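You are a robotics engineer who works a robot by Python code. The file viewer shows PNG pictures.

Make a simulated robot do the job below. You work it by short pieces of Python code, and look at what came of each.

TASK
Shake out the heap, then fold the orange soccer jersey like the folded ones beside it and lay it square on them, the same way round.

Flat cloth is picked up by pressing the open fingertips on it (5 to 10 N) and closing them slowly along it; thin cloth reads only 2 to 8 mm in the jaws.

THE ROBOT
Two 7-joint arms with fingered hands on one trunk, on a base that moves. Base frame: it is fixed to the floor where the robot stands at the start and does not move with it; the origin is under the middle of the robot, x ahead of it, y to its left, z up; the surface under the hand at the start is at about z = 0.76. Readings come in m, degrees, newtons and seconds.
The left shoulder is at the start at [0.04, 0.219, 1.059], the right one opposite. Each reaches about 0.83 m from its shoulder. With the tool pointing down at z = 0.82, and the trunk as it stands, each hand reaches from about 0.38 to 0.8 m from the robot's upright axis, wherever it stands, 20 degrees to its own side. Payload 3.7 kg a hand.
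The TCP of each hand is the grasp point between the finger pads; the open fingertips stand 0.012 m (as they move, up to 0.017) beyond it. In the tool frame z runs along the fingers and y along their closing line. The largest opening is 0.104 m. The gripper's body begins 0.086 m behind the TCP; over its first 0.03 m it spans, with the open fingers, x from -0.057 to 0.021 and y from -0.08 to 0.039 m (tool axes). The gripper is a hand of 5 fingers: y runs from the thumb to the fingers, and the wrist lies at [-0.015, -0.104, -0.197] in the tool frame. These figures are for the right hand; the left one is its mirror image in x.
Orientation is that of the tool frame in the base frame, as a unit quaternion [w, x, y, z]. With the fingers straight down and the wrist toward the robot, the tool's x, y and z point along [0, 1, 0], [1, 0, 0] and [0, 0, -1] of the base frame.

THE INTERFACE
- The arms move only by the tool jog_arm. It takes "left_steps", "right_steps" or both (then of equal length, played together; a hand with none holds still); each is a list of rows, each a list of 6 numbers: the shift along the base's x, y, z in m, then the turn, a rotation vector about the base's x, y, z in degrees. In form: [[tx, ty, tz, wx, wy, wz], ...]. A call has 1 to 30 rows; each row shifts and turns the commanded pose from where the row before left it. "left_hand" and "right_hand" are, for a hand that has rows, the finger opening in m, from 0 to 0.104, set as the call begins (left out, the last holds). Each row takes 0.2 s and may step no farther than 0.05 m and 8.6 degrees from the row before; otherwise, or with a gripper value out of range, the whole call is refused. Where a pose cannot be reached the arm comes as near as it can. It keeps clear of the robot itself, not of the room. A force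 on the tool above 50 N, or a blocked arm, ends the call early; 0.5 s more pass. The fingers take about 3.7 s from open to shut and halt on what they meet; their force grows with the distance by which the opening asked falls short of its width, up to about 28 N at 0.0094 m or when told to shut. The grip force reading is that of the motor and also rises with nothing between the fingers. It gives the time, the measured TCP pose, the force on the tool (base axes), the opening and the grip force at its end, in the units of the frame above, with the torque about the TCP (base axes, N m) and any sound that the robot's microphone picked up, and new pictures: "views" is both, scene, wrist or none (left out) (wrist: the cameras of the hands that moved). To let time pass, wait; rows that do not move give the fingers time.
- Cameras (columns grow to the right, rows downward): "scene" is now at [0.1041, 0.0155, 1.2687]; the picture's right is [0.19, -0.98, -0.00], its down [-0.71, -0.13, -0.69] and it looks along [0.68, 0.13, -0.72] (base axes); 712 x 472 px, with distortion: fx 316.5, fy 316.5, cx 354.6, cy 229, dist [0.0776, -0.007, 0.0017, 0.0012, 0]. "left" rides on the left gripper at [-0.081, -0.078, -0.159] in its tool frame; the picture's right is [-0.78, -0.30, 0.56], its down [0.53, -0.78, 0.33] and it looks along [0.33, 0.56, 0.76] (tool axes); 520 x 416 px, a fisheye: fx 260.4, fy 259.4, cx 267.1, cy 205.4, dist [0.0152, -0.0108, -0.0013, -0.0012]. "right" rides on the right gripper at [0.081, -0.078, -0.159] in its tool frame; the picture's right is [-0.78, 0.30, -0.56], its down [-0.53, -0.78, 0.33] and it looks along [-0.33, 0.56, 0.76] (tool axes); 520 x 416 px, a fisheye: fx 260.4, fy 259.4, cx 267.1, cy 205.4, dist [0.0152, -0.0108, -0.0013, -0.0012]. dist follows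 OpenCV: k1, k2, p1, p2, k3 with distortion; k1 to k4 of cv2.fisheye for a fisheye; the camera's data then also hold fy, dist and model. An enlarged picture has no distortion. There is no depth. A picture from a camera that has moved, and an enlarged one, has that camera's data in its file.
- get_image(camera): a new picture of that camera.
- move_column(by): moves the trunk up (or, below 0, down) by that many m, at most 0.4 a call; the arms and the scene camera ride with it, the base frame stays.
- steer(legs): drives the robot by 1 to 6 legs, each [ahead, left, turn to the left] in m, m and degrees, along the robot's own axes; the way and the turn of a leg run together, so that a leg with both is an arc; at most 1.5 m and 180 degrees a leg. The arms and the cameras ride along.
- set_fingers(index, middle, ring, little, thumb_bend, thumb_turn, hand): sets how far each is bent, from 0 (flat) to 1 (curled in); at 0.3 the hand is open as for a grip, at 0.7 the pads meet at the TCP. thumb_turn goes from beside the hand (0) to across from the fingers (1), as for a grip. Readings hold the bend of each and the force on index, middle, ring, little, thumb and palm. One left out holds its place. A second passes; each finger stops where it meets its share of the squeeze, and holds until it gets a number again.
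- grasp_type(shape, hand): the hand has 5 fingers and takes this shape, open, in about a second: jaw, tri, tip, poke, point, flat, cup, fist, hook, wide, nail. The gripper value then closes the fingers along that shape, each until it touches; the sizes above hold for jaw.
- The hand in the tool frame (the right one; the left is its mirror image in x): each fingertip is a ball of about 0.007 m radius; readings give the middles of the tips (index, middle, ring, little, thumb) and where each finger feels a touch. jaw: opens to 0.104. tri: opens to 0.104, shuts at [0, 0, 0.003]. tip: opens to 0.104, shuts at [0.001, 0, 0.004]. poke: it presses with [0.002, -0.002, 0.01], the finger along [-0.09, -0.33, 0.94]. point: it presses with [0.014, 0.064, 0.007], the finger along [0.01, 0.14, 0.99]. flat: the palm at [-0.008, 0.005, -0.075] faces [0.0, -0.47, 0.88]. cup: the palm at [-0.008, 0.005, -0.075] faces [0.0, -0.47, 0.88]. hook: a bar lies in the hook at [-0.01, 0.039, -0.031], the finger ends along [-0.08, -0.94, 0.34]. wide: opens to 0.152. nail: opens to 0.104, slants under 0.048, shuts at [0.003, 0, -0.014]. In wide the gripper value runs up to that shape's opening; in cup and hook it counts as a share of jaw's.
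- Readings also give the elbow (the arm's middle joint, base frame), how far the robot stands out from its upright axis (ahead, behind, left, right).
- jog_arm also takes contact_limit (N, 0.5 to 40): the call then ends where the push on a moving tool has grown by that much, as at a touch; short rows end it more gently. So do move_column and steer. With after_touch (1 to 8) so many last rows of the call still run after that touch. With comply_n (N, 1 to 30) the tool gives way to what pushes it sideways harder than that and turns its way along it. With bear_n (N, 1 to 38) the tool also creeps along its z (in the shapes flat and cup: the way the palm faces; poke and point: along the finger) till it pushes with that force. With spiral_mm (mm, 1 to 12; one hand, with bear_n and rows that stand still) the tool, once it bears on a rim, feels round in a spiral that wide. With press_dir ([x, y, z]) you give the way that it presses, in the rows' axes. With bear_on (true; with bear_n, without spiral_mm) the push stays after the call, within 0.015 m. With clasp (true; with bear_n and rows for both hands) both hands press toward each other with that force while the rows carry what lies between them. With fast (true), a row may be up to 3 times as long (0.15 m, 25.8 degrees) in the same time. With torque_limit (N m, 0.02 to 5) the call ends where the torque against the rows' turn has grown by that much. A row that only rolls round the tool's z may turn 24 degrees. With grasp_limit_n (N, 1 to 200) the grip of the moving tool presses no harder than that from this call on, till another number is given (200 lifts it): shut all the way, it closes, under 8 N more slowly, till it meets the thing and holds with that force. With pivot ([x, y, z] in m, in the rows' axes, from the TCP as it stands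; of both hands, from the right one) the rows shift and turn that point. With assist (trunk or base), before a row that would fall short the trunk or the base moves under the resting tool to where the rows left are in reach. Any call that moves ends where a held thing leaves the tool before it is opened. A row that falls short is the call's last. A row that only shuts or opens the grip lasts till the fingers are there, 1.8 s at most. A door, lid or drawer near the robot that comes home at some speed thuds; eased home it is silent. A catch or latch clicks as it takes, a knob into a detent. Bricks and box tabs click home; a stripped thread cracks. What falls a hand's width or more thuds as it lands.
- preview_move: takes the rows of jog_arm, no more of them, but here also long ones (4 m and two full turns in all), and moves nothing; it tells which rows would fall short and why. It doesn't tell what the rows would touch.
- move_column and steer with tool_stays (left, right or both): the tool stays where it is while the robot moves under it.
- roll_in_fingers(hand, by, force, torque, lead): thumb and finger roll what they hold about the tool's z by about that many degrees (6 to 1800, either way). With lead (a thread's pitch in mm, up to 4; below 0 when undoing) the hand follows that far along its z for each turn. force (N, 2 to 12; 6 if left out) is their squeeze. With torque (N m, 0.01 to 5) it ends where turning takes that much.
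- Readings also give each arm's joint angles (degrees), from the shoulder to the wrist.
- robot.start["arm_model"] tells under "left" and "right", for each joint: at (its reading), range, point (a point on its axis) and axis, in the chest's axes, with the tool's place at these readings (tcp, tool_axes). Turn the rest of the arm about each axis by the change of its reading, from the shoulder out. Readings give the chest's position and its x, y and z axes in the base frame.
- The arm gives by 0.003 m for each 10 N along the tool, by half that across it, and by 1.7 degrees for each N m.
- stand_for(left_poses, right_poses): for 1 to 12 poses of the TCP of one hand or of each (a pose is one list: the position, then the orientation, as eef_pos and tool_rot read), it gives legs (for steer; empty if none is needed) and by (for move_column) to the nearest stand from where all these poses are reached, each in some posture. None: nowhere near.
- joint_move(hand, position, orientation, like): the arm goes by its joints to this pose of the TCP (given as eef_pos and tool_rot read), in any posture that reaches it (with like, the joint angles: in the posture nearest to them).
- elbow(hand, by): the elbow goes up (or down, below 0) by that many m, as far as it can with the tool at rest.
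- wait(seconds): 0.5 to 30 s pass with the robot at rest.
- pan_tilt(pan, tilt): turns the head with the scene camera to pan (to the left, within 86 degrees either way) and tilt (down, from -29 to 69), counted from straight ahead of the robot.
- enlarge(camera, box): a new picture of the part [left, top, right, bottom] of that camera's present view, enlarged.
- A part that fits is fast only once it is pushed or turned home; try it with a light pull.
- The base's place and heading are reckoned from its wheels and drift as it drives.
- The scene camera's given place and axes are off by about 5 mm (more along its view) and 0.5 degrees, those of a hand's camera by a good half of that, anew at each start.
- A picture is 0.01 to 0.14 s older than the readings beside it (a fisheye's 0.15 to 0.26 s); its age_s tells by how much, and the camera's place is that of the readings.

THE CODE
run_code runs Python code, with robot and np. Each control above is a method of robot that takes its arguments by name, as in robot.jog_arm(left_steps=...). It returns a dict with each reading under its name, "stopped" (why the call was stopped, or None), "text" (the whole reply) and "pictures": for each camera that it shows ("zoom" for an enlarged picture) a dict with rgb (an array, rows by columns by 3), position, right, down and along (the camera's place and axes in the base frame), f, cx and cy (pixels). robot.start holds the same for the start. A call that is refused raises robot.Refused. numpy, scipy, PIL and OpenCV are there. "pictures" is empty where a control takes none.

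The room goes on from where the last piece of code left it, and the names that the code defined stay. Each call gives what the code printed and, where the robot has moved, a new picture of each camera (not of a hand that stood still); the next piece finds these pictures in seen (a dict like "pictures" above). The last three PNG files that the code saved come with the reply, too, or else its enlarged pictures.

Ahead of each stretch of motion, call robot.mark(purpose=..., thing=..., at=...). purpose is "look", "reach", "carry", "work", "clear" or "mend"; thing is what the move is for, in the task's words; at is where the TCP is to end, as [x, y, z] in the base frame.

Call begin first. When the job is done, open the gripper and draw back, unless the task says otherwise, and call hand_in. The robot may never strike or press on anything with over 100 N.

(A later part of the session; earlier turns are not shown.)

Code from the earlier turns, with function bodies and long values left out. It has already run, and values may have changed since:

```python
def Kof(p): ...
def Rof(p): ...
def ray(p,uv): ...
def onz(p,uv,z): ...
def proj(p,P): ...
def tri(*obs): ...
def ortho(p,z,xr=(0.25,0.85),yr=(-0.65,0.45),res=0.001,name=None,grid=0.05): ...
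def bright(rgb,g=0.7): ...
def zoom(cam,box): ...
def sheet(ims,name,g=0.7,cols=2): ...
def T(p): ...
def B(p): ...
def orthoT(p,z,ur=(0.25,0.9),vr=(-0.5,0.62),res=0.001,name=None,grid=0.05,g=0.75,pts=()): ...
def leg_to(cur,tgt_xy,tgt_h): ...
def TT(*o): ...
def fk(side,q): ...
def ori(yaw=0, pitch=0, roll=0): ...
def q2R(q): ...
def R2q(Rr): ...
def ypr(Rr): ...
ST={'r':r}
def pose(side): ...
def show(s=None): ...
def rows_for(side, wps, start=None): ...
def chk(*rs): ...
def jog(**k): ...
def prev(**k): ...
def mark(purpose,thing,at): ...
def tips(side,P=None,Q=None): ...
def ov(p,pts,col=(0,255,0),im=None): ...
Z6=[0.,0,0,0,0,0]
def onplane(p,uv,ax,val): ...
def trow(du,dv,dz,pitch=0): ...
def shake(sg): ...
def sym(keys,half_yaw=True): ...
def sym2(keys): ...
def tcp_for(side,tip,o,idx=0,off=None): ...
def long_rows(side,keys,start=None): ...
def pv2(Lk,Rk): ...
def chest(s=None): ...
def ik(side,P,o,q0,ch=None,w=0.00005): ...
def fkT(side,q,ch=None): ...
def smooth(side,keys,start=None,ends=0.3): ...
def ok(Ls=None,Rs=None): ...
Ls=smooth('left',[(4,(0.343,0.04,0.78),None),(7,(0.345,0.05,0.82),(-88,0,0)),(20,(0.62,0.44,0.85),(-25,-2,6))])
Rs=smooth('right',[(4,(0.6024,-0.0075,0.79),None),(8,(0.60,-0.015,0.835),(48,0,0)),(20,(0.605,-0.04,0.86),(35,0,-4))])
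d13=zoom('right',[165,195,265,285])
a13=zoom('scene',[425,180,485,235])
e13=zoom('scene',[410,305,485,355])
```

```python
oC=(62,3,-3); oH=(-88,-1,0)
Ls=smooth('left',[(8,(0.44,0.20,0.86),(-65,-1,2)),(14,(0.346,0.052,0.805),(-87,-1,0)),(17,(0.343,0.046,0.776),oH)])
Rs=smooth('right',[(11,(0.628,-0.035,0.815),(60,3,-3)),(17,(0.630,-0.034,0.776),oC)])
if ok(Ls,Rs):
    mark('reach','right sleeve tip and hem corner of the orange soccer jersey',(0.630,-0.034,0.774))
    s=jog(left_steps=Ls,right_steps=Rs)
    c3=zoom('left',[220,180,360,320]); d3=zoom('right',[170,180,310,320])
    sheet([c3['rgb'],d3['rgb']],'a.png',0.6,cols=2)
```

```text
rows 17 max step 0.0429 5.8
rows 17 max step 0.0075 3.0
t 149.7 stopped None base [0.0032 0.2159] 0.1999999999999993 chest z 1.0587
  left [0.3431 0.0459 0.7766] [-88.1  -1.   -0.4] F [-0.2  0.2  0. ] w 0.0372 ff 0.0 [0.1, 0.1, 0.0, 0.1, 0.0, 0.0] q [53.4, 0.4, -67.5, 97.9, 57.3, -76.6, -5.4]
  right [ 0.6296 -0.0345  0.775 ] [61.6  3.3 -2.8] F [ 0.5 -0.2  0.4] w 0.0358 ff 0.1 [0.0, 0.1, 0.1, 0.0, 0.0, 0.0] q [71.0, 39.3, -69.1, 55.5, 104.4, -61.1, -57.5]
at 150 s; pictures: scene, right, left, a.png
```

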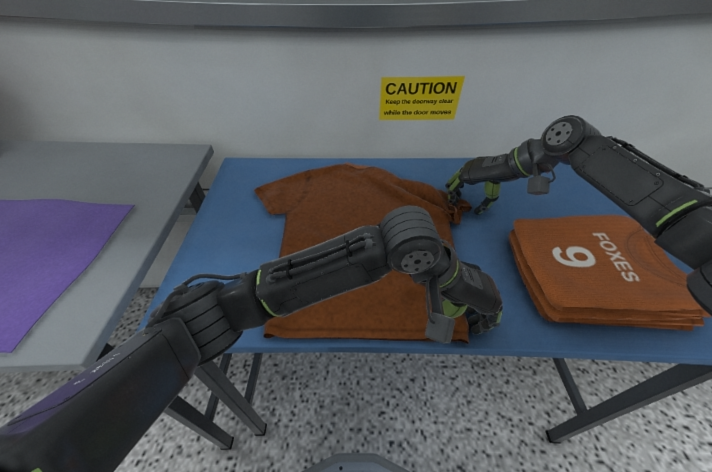

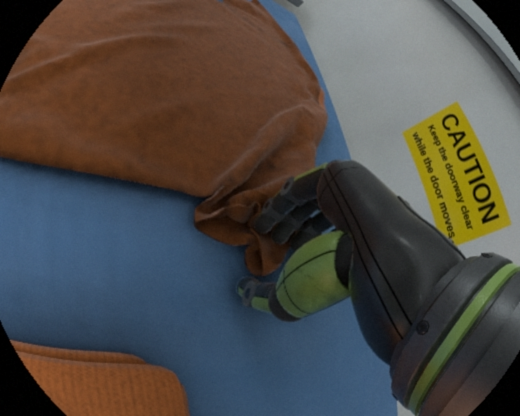

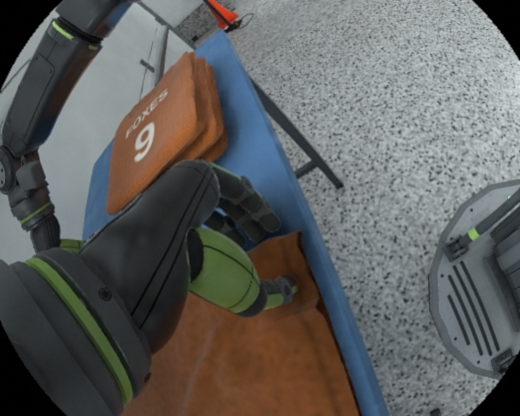

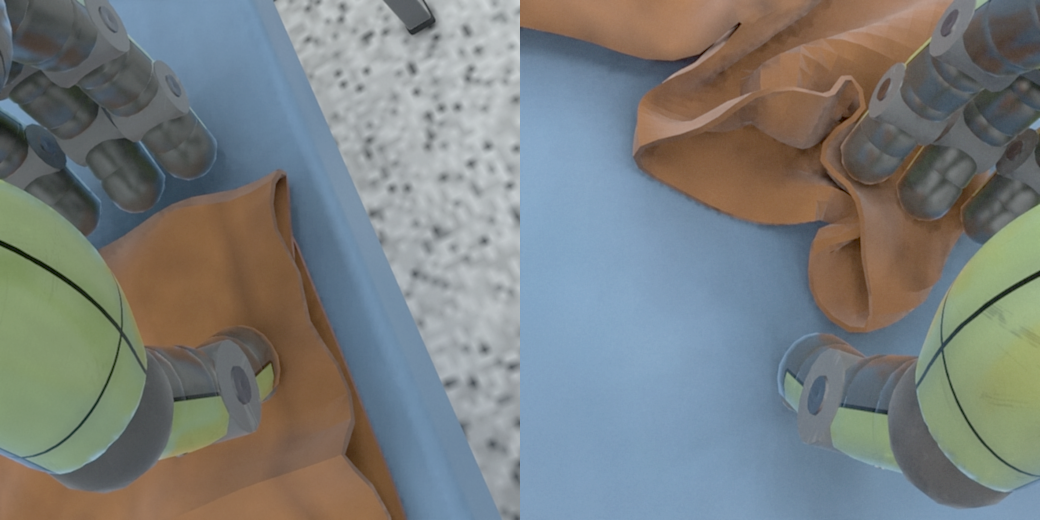

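```python
Ls=smooth('left',[(2,(0.343,0.046,0.7735),(-88,-1,0))])+[Z6]
Rs=smooth('right',[(2,(0.634,-0.036,0.773),oC)])+[Z6]
s=jog(left_steps=Ls,right_steps=Rs,bear_n=7)
s=jog(left_steps=[Z6]*7,right_steps=[Z6]*7,bear_n=7,left_hand=0,right_hand=0)
print(s['left_fingertips'],s['right_fingertips'])
c3=zoom('left',[220,180,360,320]); d3=zoom('right',[170,180,310,320])
sheet([c3['rgb'],d3['rgb']],'a.png',0.6,cols=2)
S11=robot.get_image(camera='scene')['pictures']['scene']
orthoT(S11,0.765,ur=(0.25,0.88),vr=(-0.15,0.6),name='o1.png');
```

```text
t 150.8 stopped None base [0.0031 0.2159] 0.1999999999999993 chest z 1.0587
  left [0.3424 0.0456 0.773 ] [-87.7  -0.9   0.5] F [ 0.3  0.9 10.3] w 0.0372 ff 0.0 [2.7, 0.0, 0.0, 0.0, 0.0, 0.1] q [53.0, 0.4, -68.0, 97.9, 55.9, -76.0, -5.0]
  right [ 0.6341 -0.0357  0.7731] [62.3  2.9 -3. ] F [-2.   0.3  6.9] w 0.0362 ff 0.1 [0.0, 0.1, 0.0, 0.0, 6.2, 0.0] q [71.3, 37.5, -69.0, 51.9, 104.4, -62.1, -59.6]
t 154.2 stopped None base [0.0032 0.2159] 0.1999999999999993 chest z 1.0587
  left [0.3431 0.0459 0.7734] [-87.6  -1.    0.4] F [0.4 0.8 5.7] w 0.0 ff 27.8 [0.0, 0.1, 0.1, 0.1, 0.0, 0.0] q [53.0, 0.5, -68.0, 98.0, 55.9, -76.1, -5.0]
  right [ 0.6352 -0.036   0.7736] [62.2  3.2 -3.3] F [ 1.1 -1.3  7.3] w 0.0 ff 27.9 [0.1, 0.1, 0.0, 0.0, 0.0, 0.0] q [71.2, 37.7, -68.7, 52.4, 104.4, -61.7, -59.7]
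[[-0.0056, 0.0047, 0.0046], [0.0093, 0.0036, 0.004], [0.0283, 0.0004, -0.0004], [0.0428, 0.0014, -0.0126], [0.0014, -0.0097, 0.0024]] [[0.0069, 0.0014, 0.0034], [-0.0104, 0.003, 0.0041], [-0.0283, -0.0002, -0.0001], [-0.0437, 0.0026, -0.0124], [-0.0006, -0.0079, 0.0031]]
at 154 s; pictures: scene, right, left, a.png, o1.png
```

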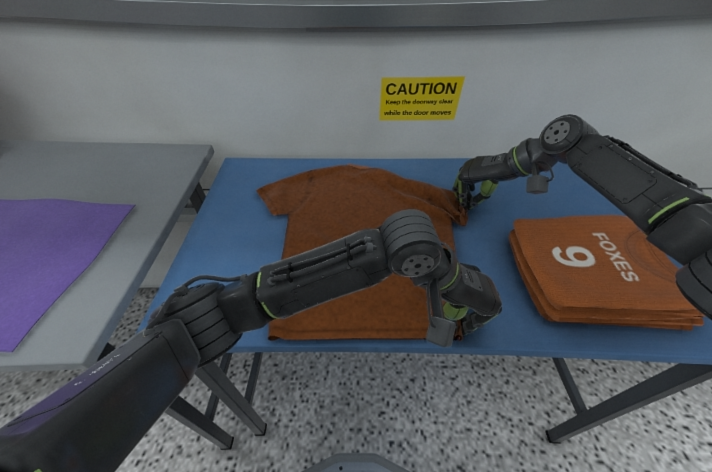

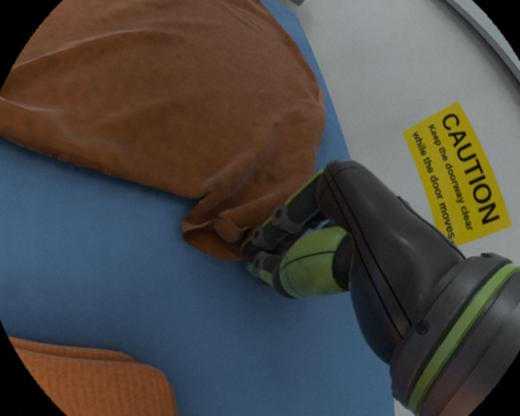

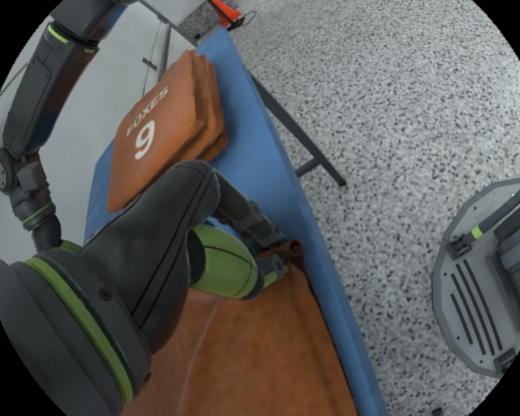

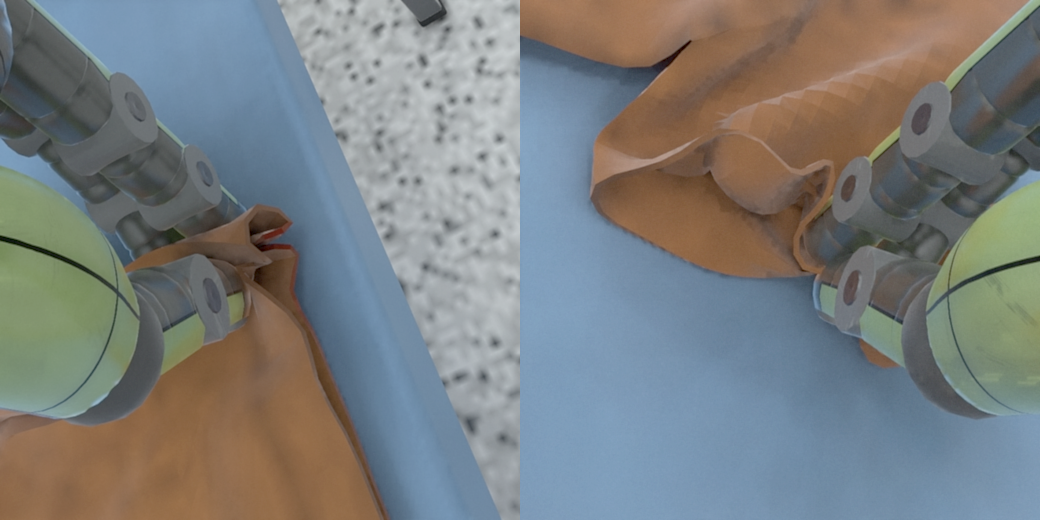

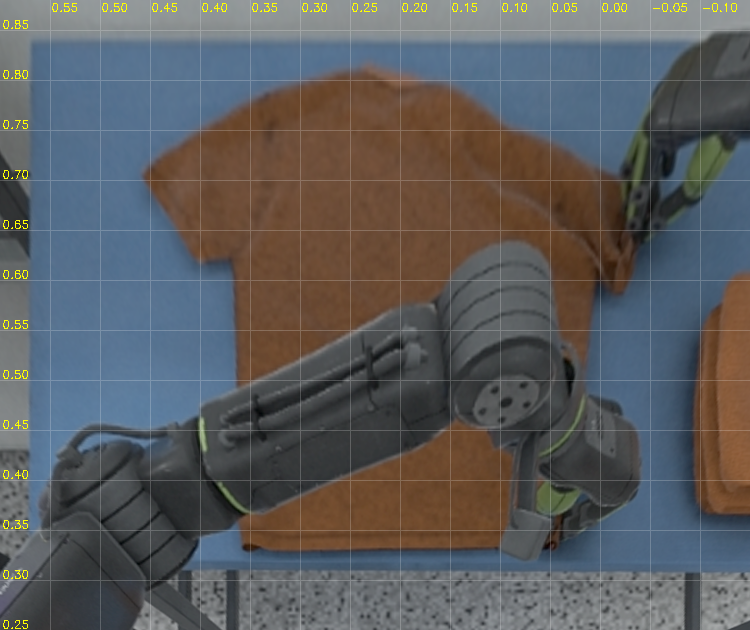

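```python
Ls=smooth('left',[(5,(0.344,0.058,0.79),(-88,0,0)),(14,(0.344,0.135,0.865),(-88,0,0))])
Rs=smooth('right',[(5,(0.685,-0.012,0.825),(70,3,-12)),(14,(0.70,0.16,0.985),(80,0,-22))])
if ok(Ls,Rs):
    mark('work','fold the right side of the orange soccer jersey',(0.70,0.16,0.985))
    s=jog(left_steps=Ls,right_steps=Rs)
    a12=zoom('scene',[310,80,470,220]); d12=zoom('right',[100,120,340,360])
    sheet([a12['rgb'],d12['rgb']],'a.png',0.55,cols=2)
```

```text
rows 14 max step 0.0147 0.3
rows 14 max step 0.0317 2.6
t 158.1 stopped None base [0.0032 0.2159] 0.1999999999999993 chest z 1.0596
  left [0.3436 0.1348 0.8616] [-88.1   0.2  -0.1] F [ 0.5  0.1 -0.3] w 0.0 ff 27.8 [0.1, 0.1, 0.0, 0.0, 0.0, 0.0] q [58.4, 12.2, -56.7, 113.8, 69.3, -86.2, -2.2]
  right [0.6997 0.161  0.9806] [ 80.   -0.3 -21.9] F [ 0.1 -0.5 -0.5] w 0.0 ff 27.9 [0.0, 0.1, 0.1, 0.0, 0.0, 0.0] q [95.0, 9.5, -69.9, 36.3, 95.2, -68.8, -62.6]
at 158 s; pictures: scene, right, left, a.png
```

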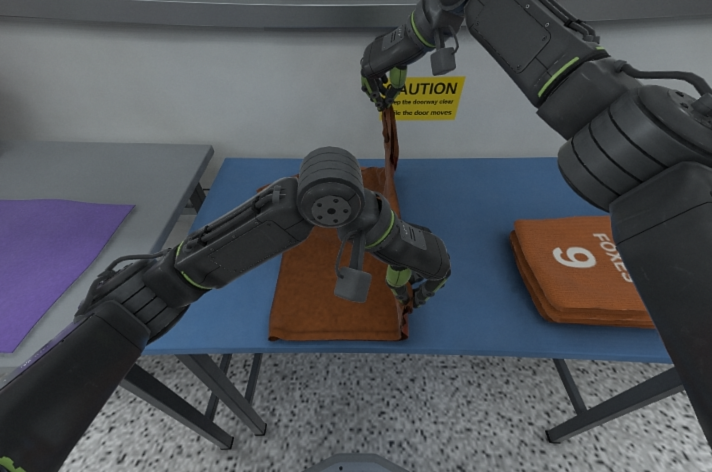

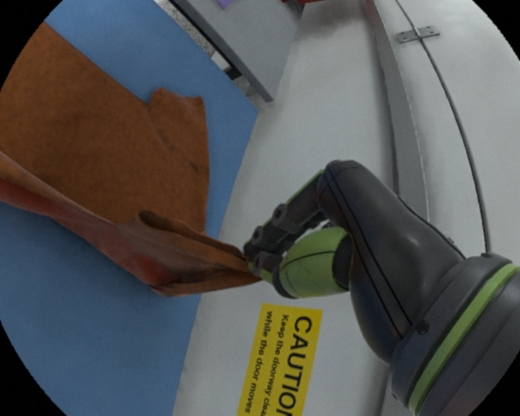

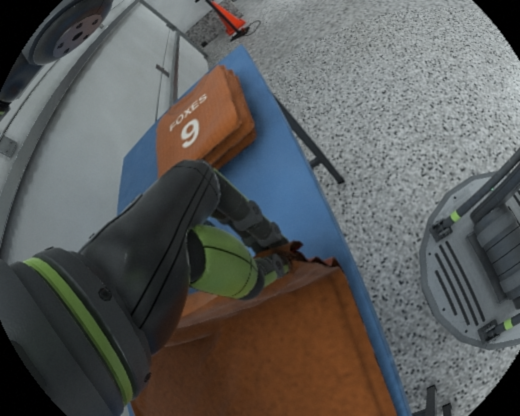

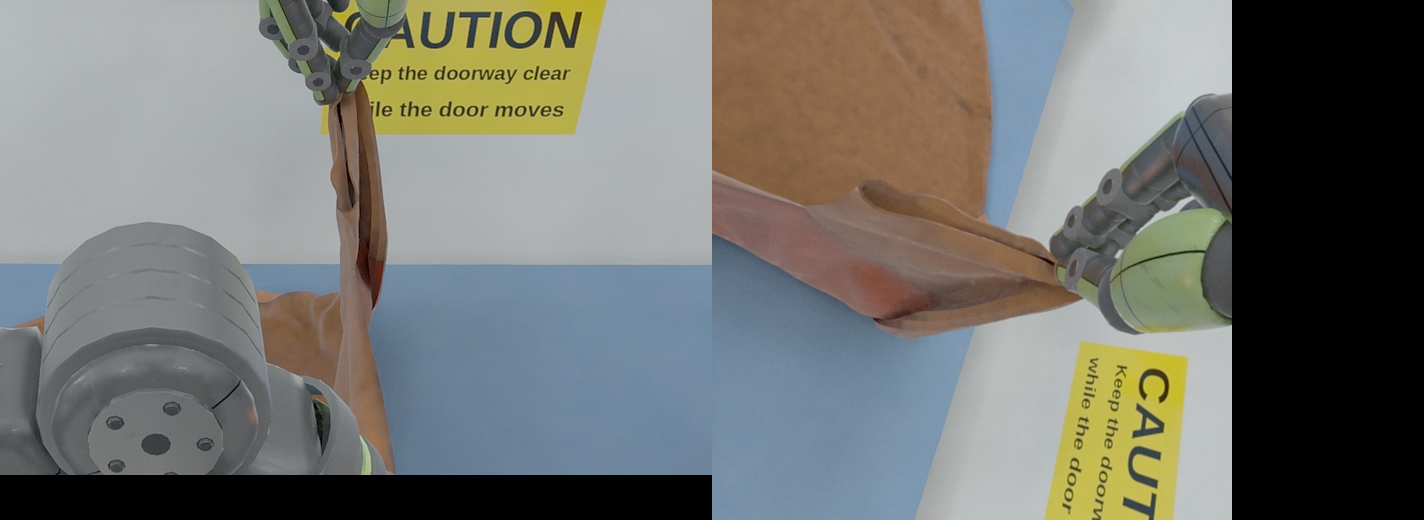

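```python
Ls=smooth('left',[(7,(0.346,0.20,0.935),(-88,0,0))])
Rs=smooth('right',[(7,(0.703,0.225,1.055),(78,0,-28))])
if ok(Ls,Rs):
    mark('mend','tucked right shoulder of the orange soccer jersey',(0.703,0.225,1.055))
    s=jog(left_steps=Ls,right_steps=Rs)
    a12=zoom('scene',[300,50,440,210]); d12=zoom('right',[80,150,300,390])
    sheet([a12['rgb'],d12['rgb']],'a.png',0.55,cols=2)
```

```text
rows 7 max step 0.0168 0.0
rows 7 max step 0.0168 1.1
t 160.7 stopped None base [0.0032 0.2159] 0.1999999999999993 chest z 1.0588
  left [0.3454 0.201  0.935 ] [-88.1  -0.3  -0.1] F [0.5 0.1 0. ] w 0.0 ff 28.1 [0.0, 0.0, 0.1, 0.1, 0.0, 0.1] q [65.3, 19.2, -46.2, 118.5, 83.3, -94.1, -0.6]
  right [0.7032 0.224  1.0541] [ 78.1   0.2 -27.9] F [-0.  -0.2 -0.5] w 0.0 ff 27.9 [0.0, 0.0, 0.0, 0.1, 0.0, 0.1] q [104.1, -0.6, -74.8, 27.6, 96.7, -66.0, -59.2]
at 161 s; pictures: scene, right, left, a.png
```

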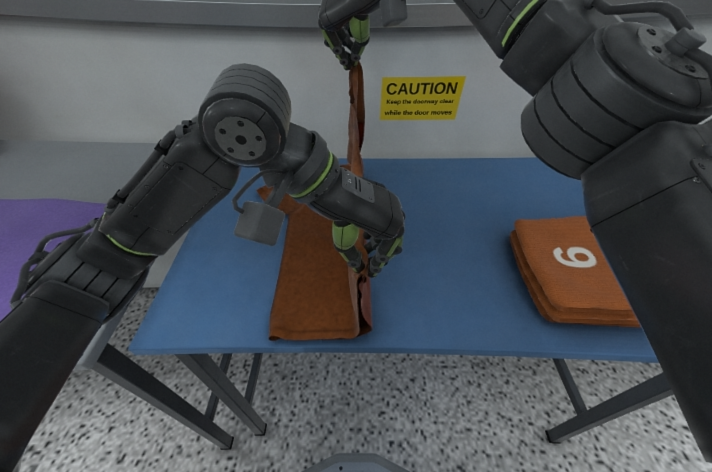

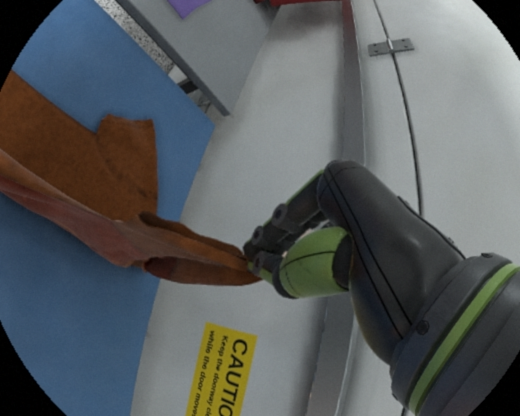

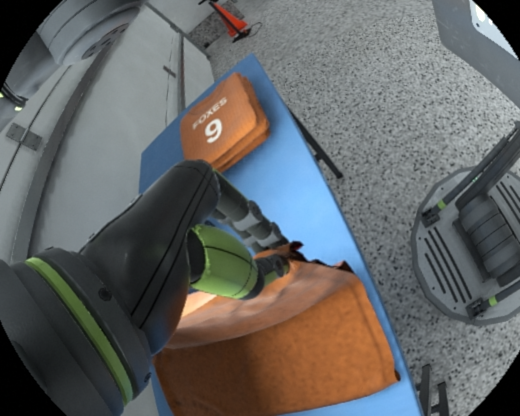

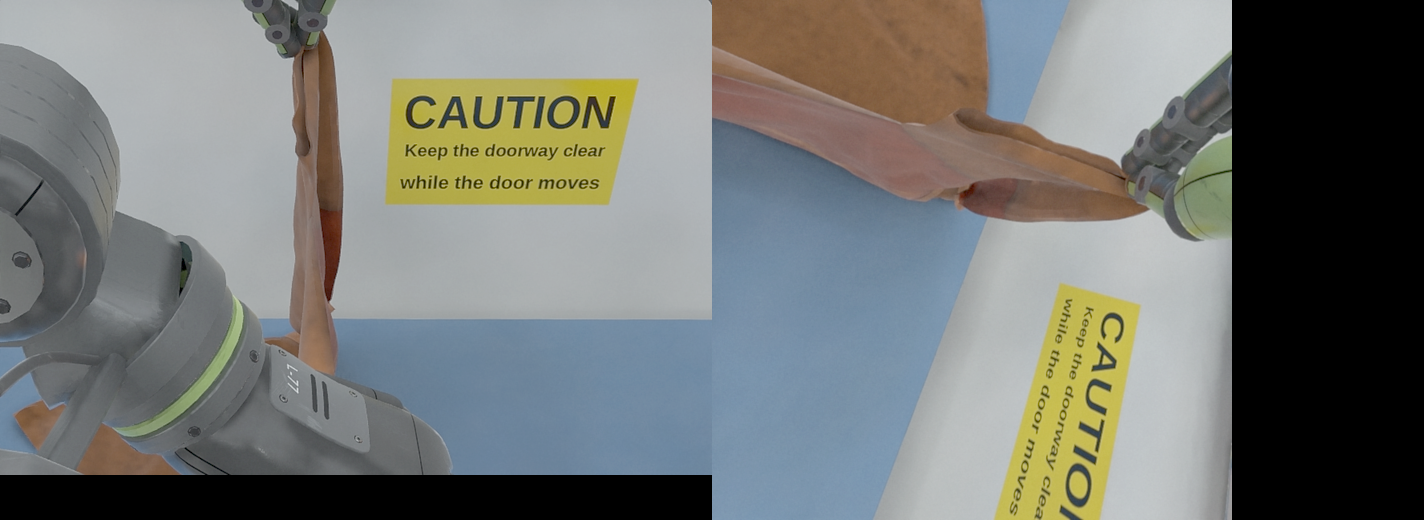

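```python
Ls=smooth('left',[(6,(0.344,0.135,0.87),(-88,0,0)),(12,(0.344,0.07,0.805),(-88,0,0))])
Rs=smooth('right',[(6,(0.69,0.135,0.972),(80,0,-22)),(12,(0.683,0.055,0.892),(80,0,-18))])
if ok(Ls,Rs):
    mark('work','fold the right side of the orange soccer jersey',(0.683,0.055,0.892))
    s=jog(left_steps=Ls,right_steps=Rs)
    a12=zoom('scene',[320,120,470,220]); d12=zoom('right',[150,80,350,320])
    sheet([a12['rgb'],d12['rgb']],'a.png',0.55,cols=2)
    S11=robot.get_image(camera='scene')['pictures']['scene']
    orthoT(S11,0.765,ur=(0.25,0.88),vr=(-0.15,0.6),name='o1.png');
```

```text
rows 12 max step 0.0173 0.1
rows 12 max step 0.0229 1.2
t 164.9 stopped None base [0.0032 0.2159] 0.1999999999999993 chest z 1.0611
  left [0.3441 0.0693 0.8047] [-88.1   0.2  -0.3] F [-0.3  0.3 -0.2] w 0.0 ff 28.1 [0.1, 0.1, 0.0, 0.1, 0.1, 0.1] q [54.9, 4.1, -64.9, 103.3, 60.3, -78.5, -4.2]
  right [0.6832 0.0548 0.8928] [ 79.9  -0.1 -18.2] F [ 0.3 -0.5 -0.4] w 0.0 ff 28.3 [0.0, 0.0, 0.0, 0.1, 0.1, 0.0] q [85.5, 25.3, -71.4, 47.5, 100.5, -67.1, -68.8]
at 165 s; pictures: scene, right, left, a.png, o1.png
```

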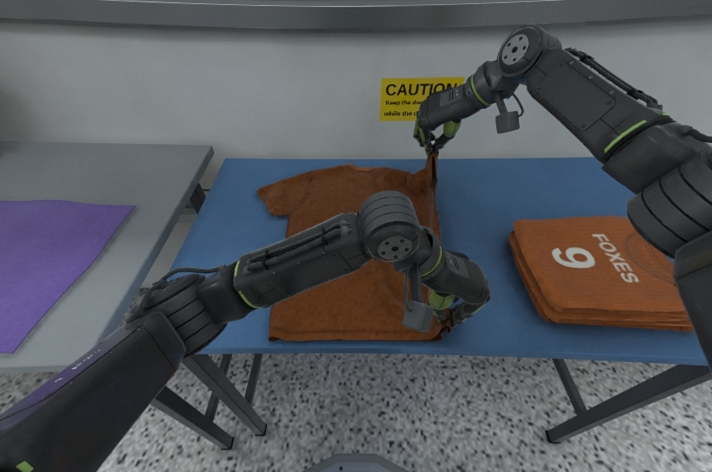

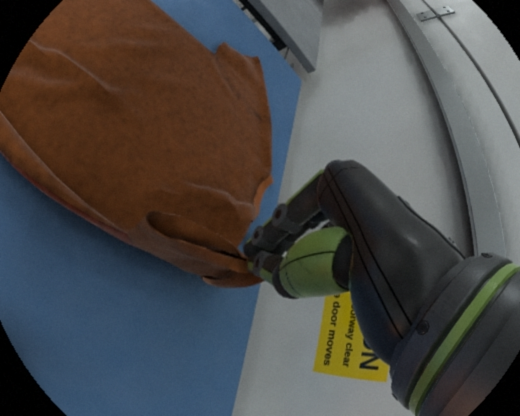

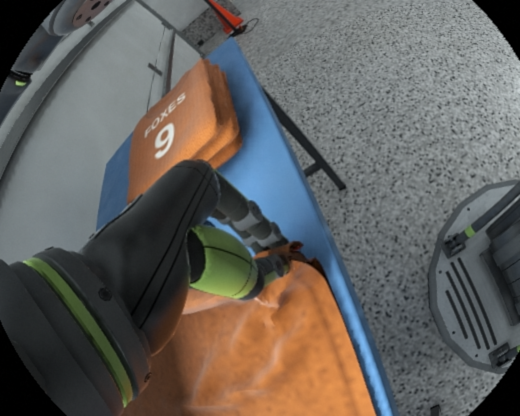

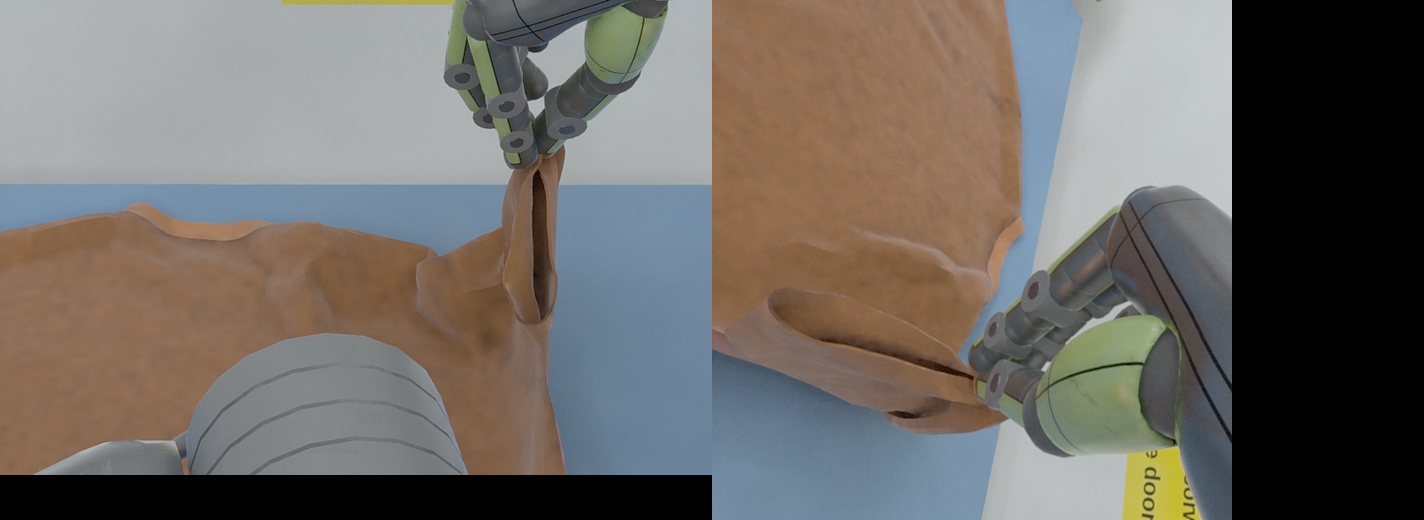

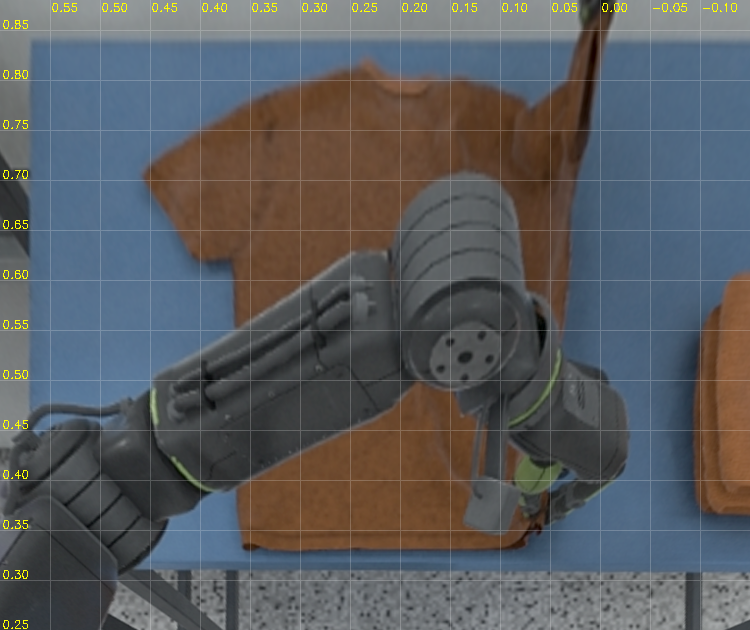

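```python
Ls=smooth('left',[(4,(0.344,0.09,0.813),(-88,0,0)),(8,(0.344,0.115,0.803),(-88,0,0)),(12,(0.344,0.132,0.786),(-88,0,0))])
Rs=smooth('right',[(4,(0.69,0.105,0.912),(82,0,-20)),(8,(0.697,0.175,0.868),(85,0,-23)),(12,(0.70,0.228,0.795),(88,0,-25))])
if ok(Ls,Rs):
    mark('work','fold the right side of the orange soccer jersey',(0.70,0.228,0.795))
    s=jog(left_steps=Ls,right_steps=Rs)
    S11=robot.get_image(camera='scene')['pictures']['scene']
    R11=robot.get_image(camera='right')['pictures']['right']
    orthoT(S11,0.768,ur=(0.25,0.88),vr=(-0.05,0.5),name='o1.png');
    orthoT(R11,0.768,ur=(0.25,0.88),vr=(-0.05,0.5),name='o2.png');
```

```text
rows 12 max step 0.0073 0.1
rows 12 max step 0.0255 1.1
t 169.0 stopped None base [0.0032 0.2159] 0.1999999999999993 chest z 1.0572
  left [0.3442 0.132  0.786 ] [-88.1   0.2   0.1] F [ 0.1 -0.1 -0.3] w 0.0 ff 28.0 [0.0, 0.1, 0.0, 0.1, 0.0, 0.0] q [51.3, 15.0, -62.8, 111.7, 62.6, -78.0, -7.4]
  right [0.6998 0.2282 0.7954] [ 88.2  -0.  -24.9] F [ 0.5 -0.6 -0.2] w 0.0 ff 27.7 [0.0, 0.0, 0.0, 0.0, 0.1, 0.0] q [78.5, 1.0, -72.8, 29.0, 97.3, -52.4, -80.0]
at 169 s; pictures: scene, right, left, o1.png, o2.png
```

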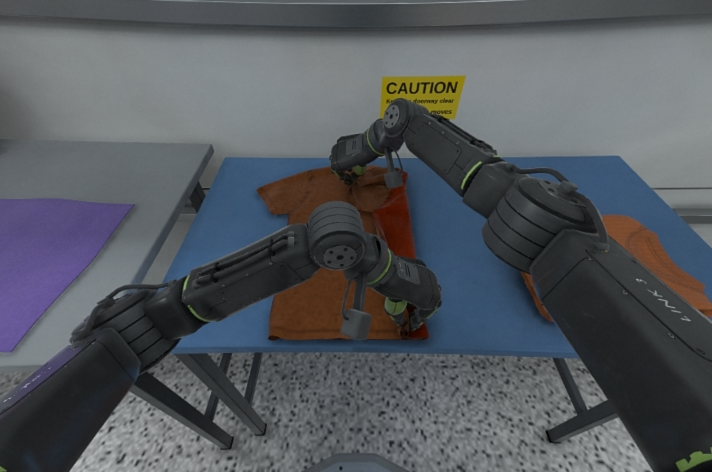

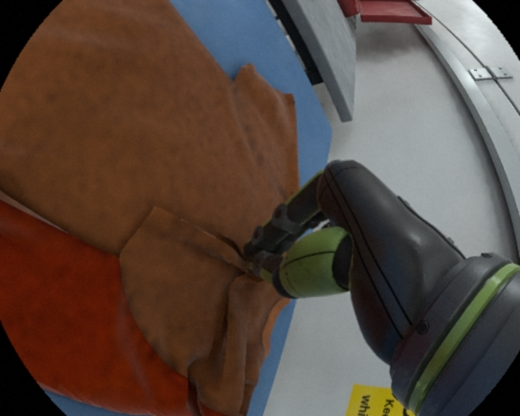

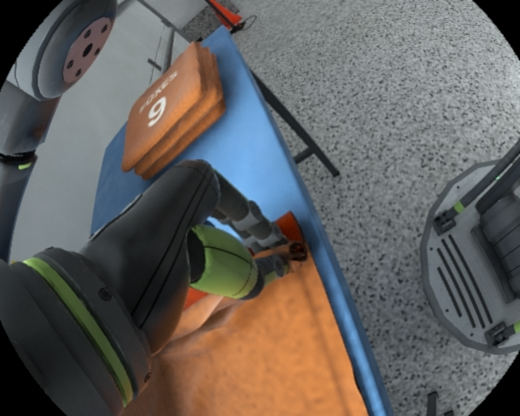

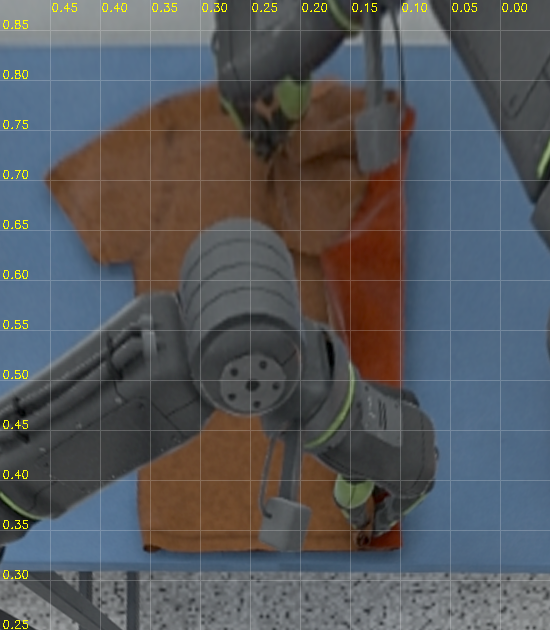

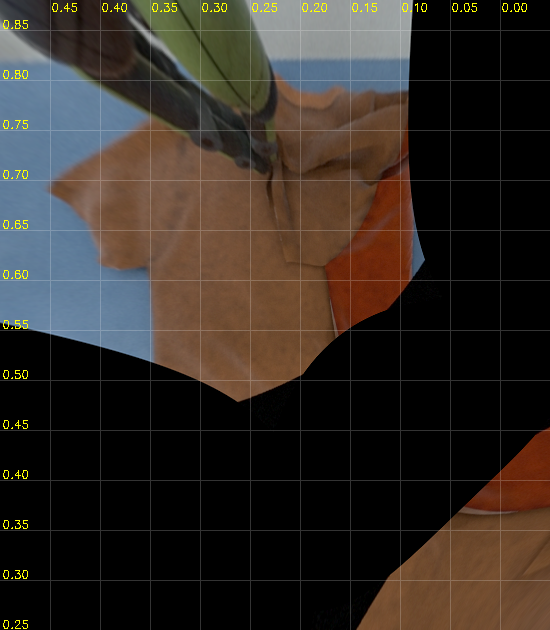

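```python
Ls=smooth('left',[(7,(0.344,0.149,0.783),(-88,0,0))],ends=0.5)
Rs=smooth('right',[(7,(0.70,0.243,0.79),(88,0,-25))],ends=0.5)
if ok(Ls,Rs):
    mark('clear','right side of the orange soccer jersey',(0.344,0.149,0.783))
    s=jog(left_steps=Ls,right_steps=Rs,left_hand=0.036,right_hand=0.036)
    c3=zoom('left',[200,170,380,350]); d3=zoom('right',[140,180,340,400]); a3=zoom('scene',[360,280,460,350])
    sheet([c3['rgb'],d3['rgb'],a3['rgb']],'a.png',0.65,cols=2)
```

```text
rows 7 max step 0.0025 0.0
rows 7 max step 0.0023 0.0
t 170.9 stopped None base [0.0032 0.2159] 0.1999999999999993 chest z 1.059
  left [0.3448 0.1496 0.7835] [-87.6  -0.3  -0. ] F [-0.3 -0.2 -0.1] w 0.0377 ff 0.0 [0.1, 0.0, 0.0, 0.1, 0.0, 0.0] q [50.5, 17.8, -62.2, 113.6, 63.1, -78.0, -7.9]
  right [0.6996 0.2433 0.7898] [ 87.6  -0.  -24.9] F [ 0.4 -0.2 -0.2] w 0.036 ff 0.0 [0.1, 0.0, 0.0, 0.0, 0.1, 0.1] q [79.5, -1.8, -78.6, 25.4, 103.0, -49.9, -80.7]
at 171 s; pictures: scene, right, left, a.png
```

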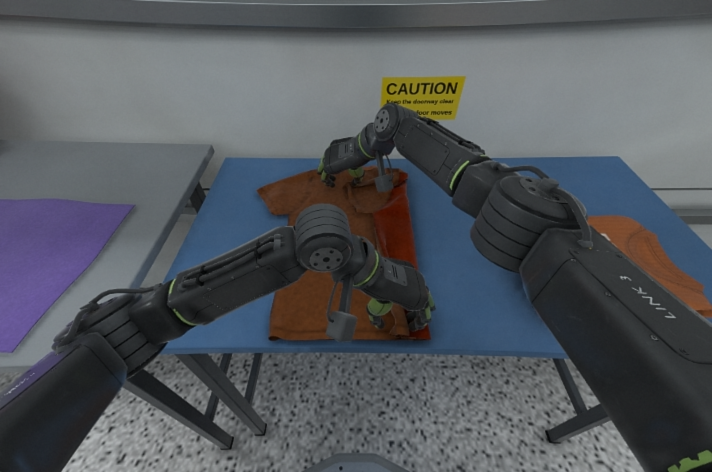

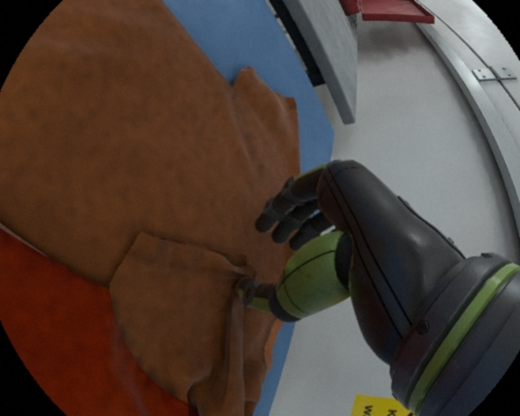

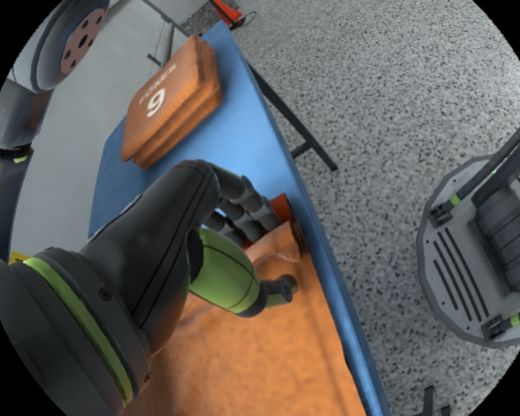

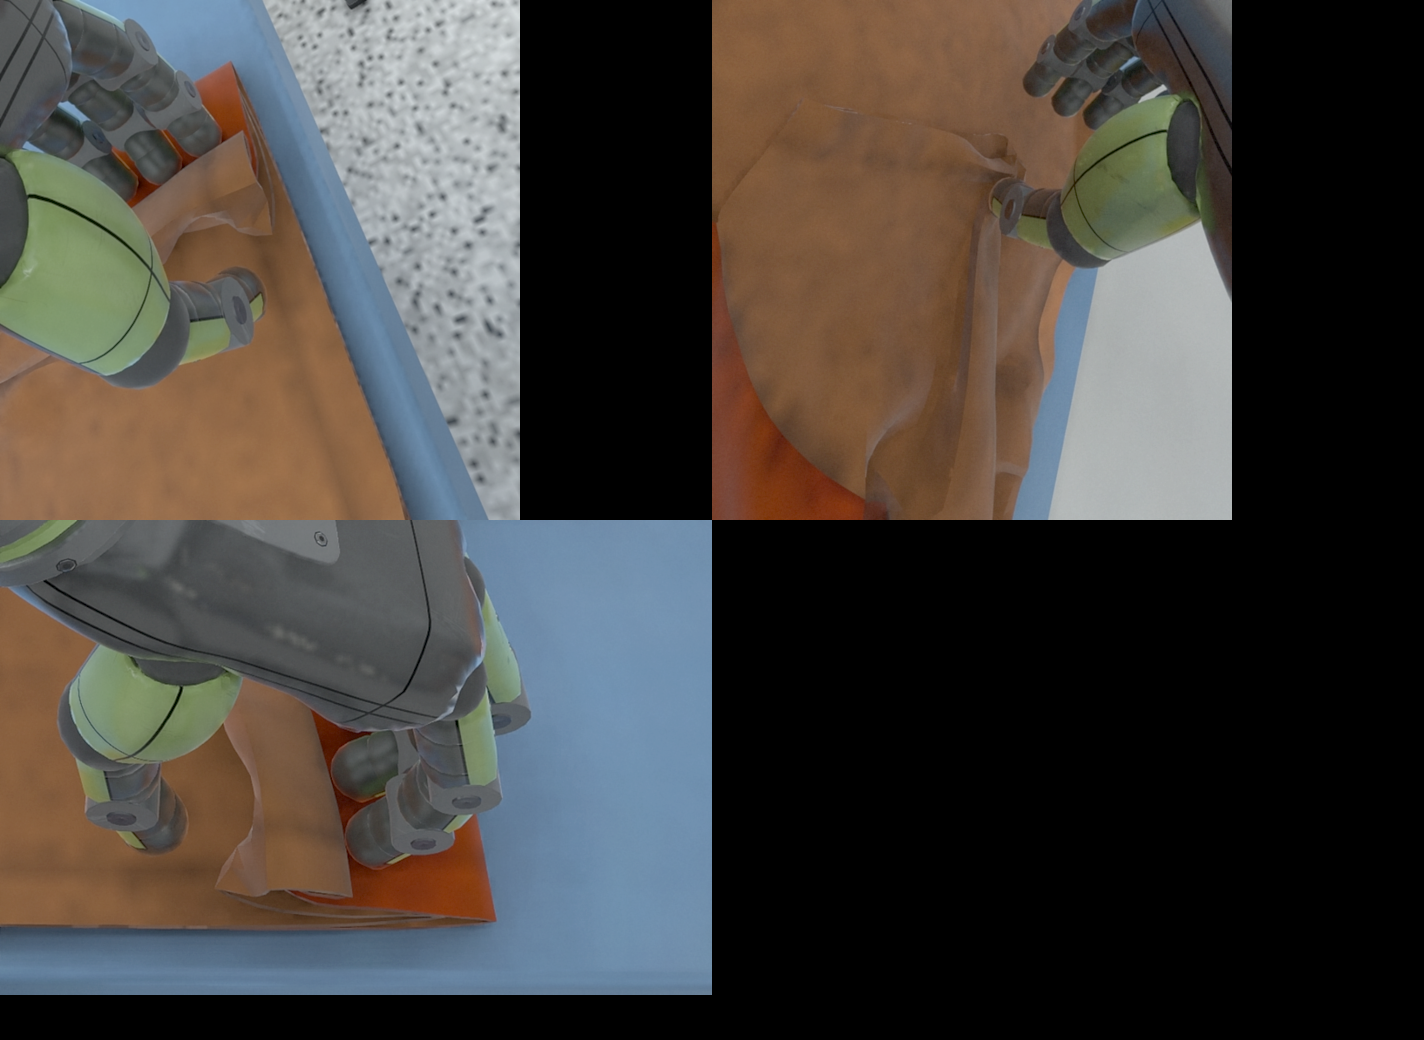

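```python
Ls=smooth('left',[(6,(0.345,0.20,0.7835),(-88,0,0)),(9,(0.36,0.235,0.82),(-85,0,0)),(20,(0.62,0.43,0.86),(-70,0,10))])
Rs=smooth('right',[(5,(0.698,0.243,0.83),(86,0,-24)),(20,(0.62,0.12,0.87),(55,0,-10))])
if ok(Ls,Rs):
    mark('reach','left sleeve of the orange soccer jersey',(0.62,0.43,0.86))
    s=jog(left_steps=Ls,right_steps=Rs)
    S14=robot.get_image(camera='scene')['pictures']['scene']
    orthoT(S14,0.767,ur=(0.28,0.88),vr=(-0.0,0.55),res=0.0007,name='o1.png');
    d3=zoom('right',[150,40,340,260]); a3=zoom('scene',[320,150,430,230])
    sheet([d3['rgb'],a3['rgb']],'a.png',0.6,cols=2)
```

```text
rows 20 max step 0.0365 2.0
rows 20 max step 0.0134 2.9
t 175.3 stopped None base [0.0032 0.2159] 0.1999999999999993 chest z 1.0612
  left [0.6198 0.4297 0.8597] [-70.5   0.    9.9] F [ 0.  -0.3 -0.5] w 0.0377 ff 0.1 [0.1, 0.0, 0.0, 0.0, 0.1, 0.0] q [66.6, 33.9, -43.9, 67.9, 80.5, -79.1, -51.8]
  right [0.6193 0.1204 0.8697] [ 55.2   0.  -10.2] F [ 0.6 -0.3  0.3] w 0.036 ff 0.1 [0.0, 0.1, 0.1, 0.0, 0.0, 0.0] q [90.6, 31.8, -89.7, 78.0, 86.8, -52.5, -11.1]
at 175 s; pictures: scene, right, left, o1.png, a.png
```

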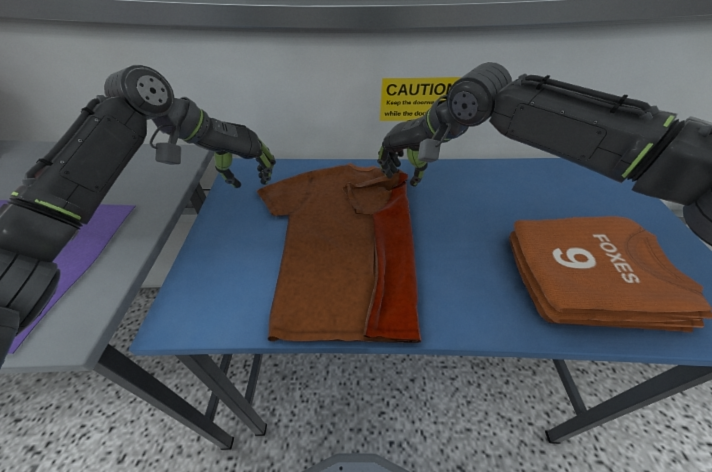

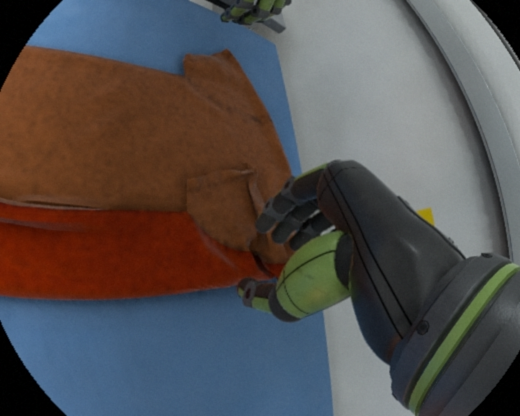

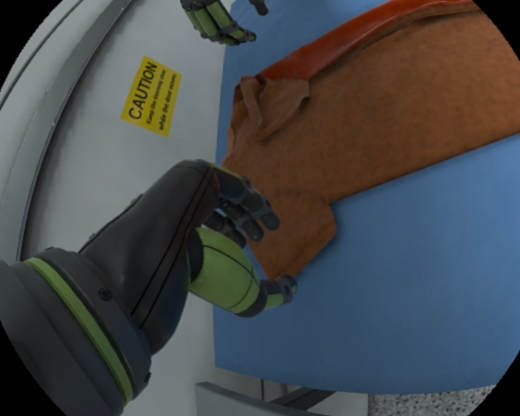

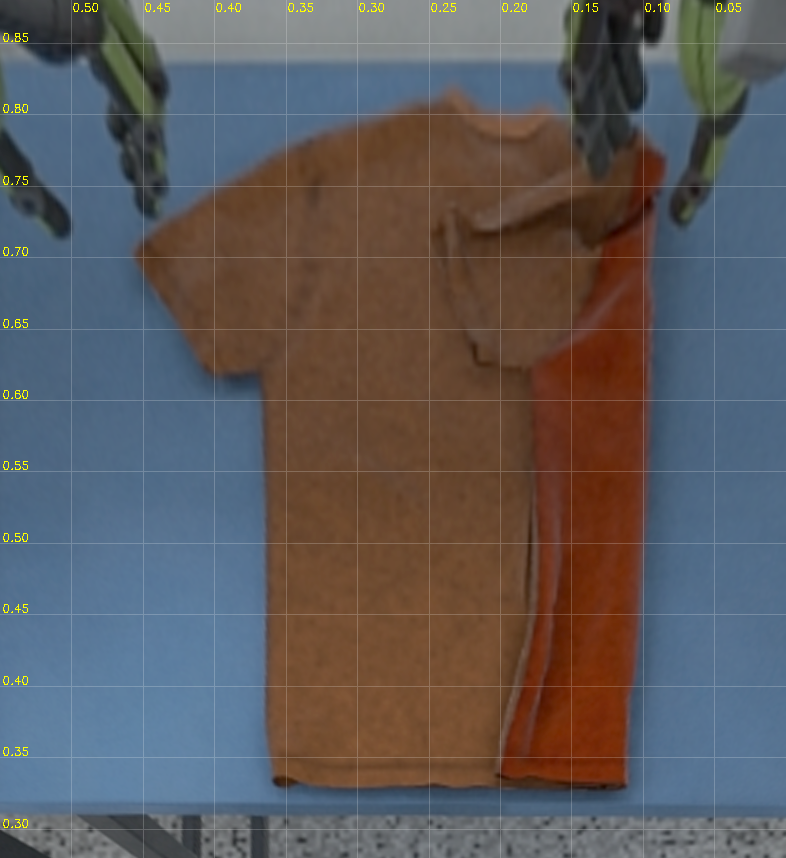

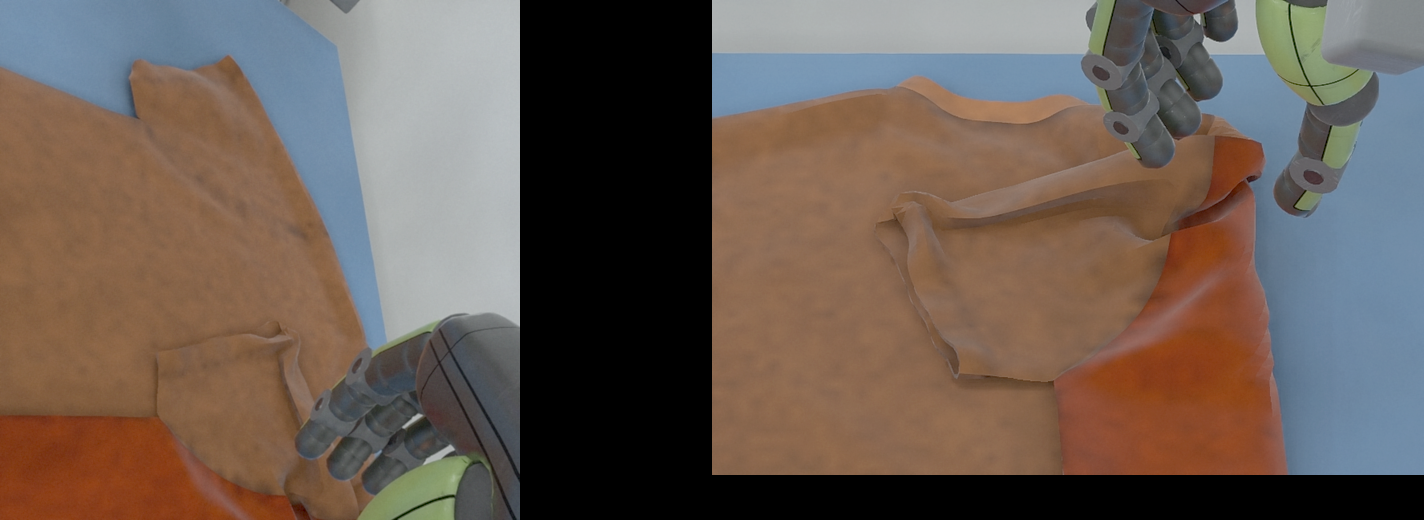

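```python
mark('reach','left sleeve tip and hem corner of the orange soccer jersey',(0.67,0.43,0.86))
s=robot.steer(legs=[[0.05,0,0]]); ST['r']=s; show(s)
Ls=smooth('left',[(15,(0.686,0.438,0.805),(-72,3,4))])
Rs=smooth('right',[(15,(0.347,0.342,0.81),(88,-1,0))])
if ok(Ls,Rs):
    s=jog(left_steps=Ls,right_steps=Rs)
    c3=zoom('left',[200,130,400,350]); d3=zoom('right',[130,130,330,350])
    orthoT(c3,0.764,ur=(0.6,0.78),vr=(0.34,0.52),res=0.0004,name='o1.png',g=0.6,grid=0.02);
    orthoT(d3,0.764,ur=(0.27,0.45),vr=(0.25,0.43),res=0.0004,name='o2.png',g=0.6,grid=0.02);
```

```text
t 176.8 stopped None base [0.0539 0.2172] 0.3000000000000007 chest z 1.0611
  left [0.6693 0.43   0.8596] [-70.4   0.   10. ] F [ 0.4 -0.2 -0.5] w 0.0377 ff 0.1 [0.0, 0.1, 0.0, 0.0, 0.0, 0.0] q [66.5, 34.0, -43.9, 68.1, 80.4, -79.0, -51.7]
  right [0.6689 0.12   0.8695] [ 55.    0.  -10.2] F [ 0.6 -0.1 -0.1] w 0.036 ff 0.1 [0.0, 0.0, 0.0, 0.1, 0.1, 0.1] q [90.6, 31.8, -89.6, 78.0, 86.9, -52.6, -11.1]
rows 15 max step 0.0046 0.6
rows 15 max step 0.0316 2.8
t 180.9 stopped None base [0.0538 0.2173] 0.3000000000000007 chest z 1.0621
  left [0.6862 0.4384 0.8047] [-71.9   3.1   4.2] F [ 0.2 -0.3 -0.2] w 0.0377 ff 0.0 [0.0, 0.0, 0.0, 0.0, 0.0, 0.1] q [66.1, 28.0, -42.6, 49.2, 84.5, -78.5, -65.3]
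  right [0.3471 0.3426 0.809 ] [87.8 -1.2  0. ] F [ 0.5 -0.2  0.2] w 0.036 ff 0.0 [0.0, 0.0, 0.0, 0.0, 0.0, 0.0] q [83.6, 12.0, -94.5, 114.9, 70.3, -53.1, 19.7]
at 181 s; pictures: scene, right, left, o1.png, o2.png
```

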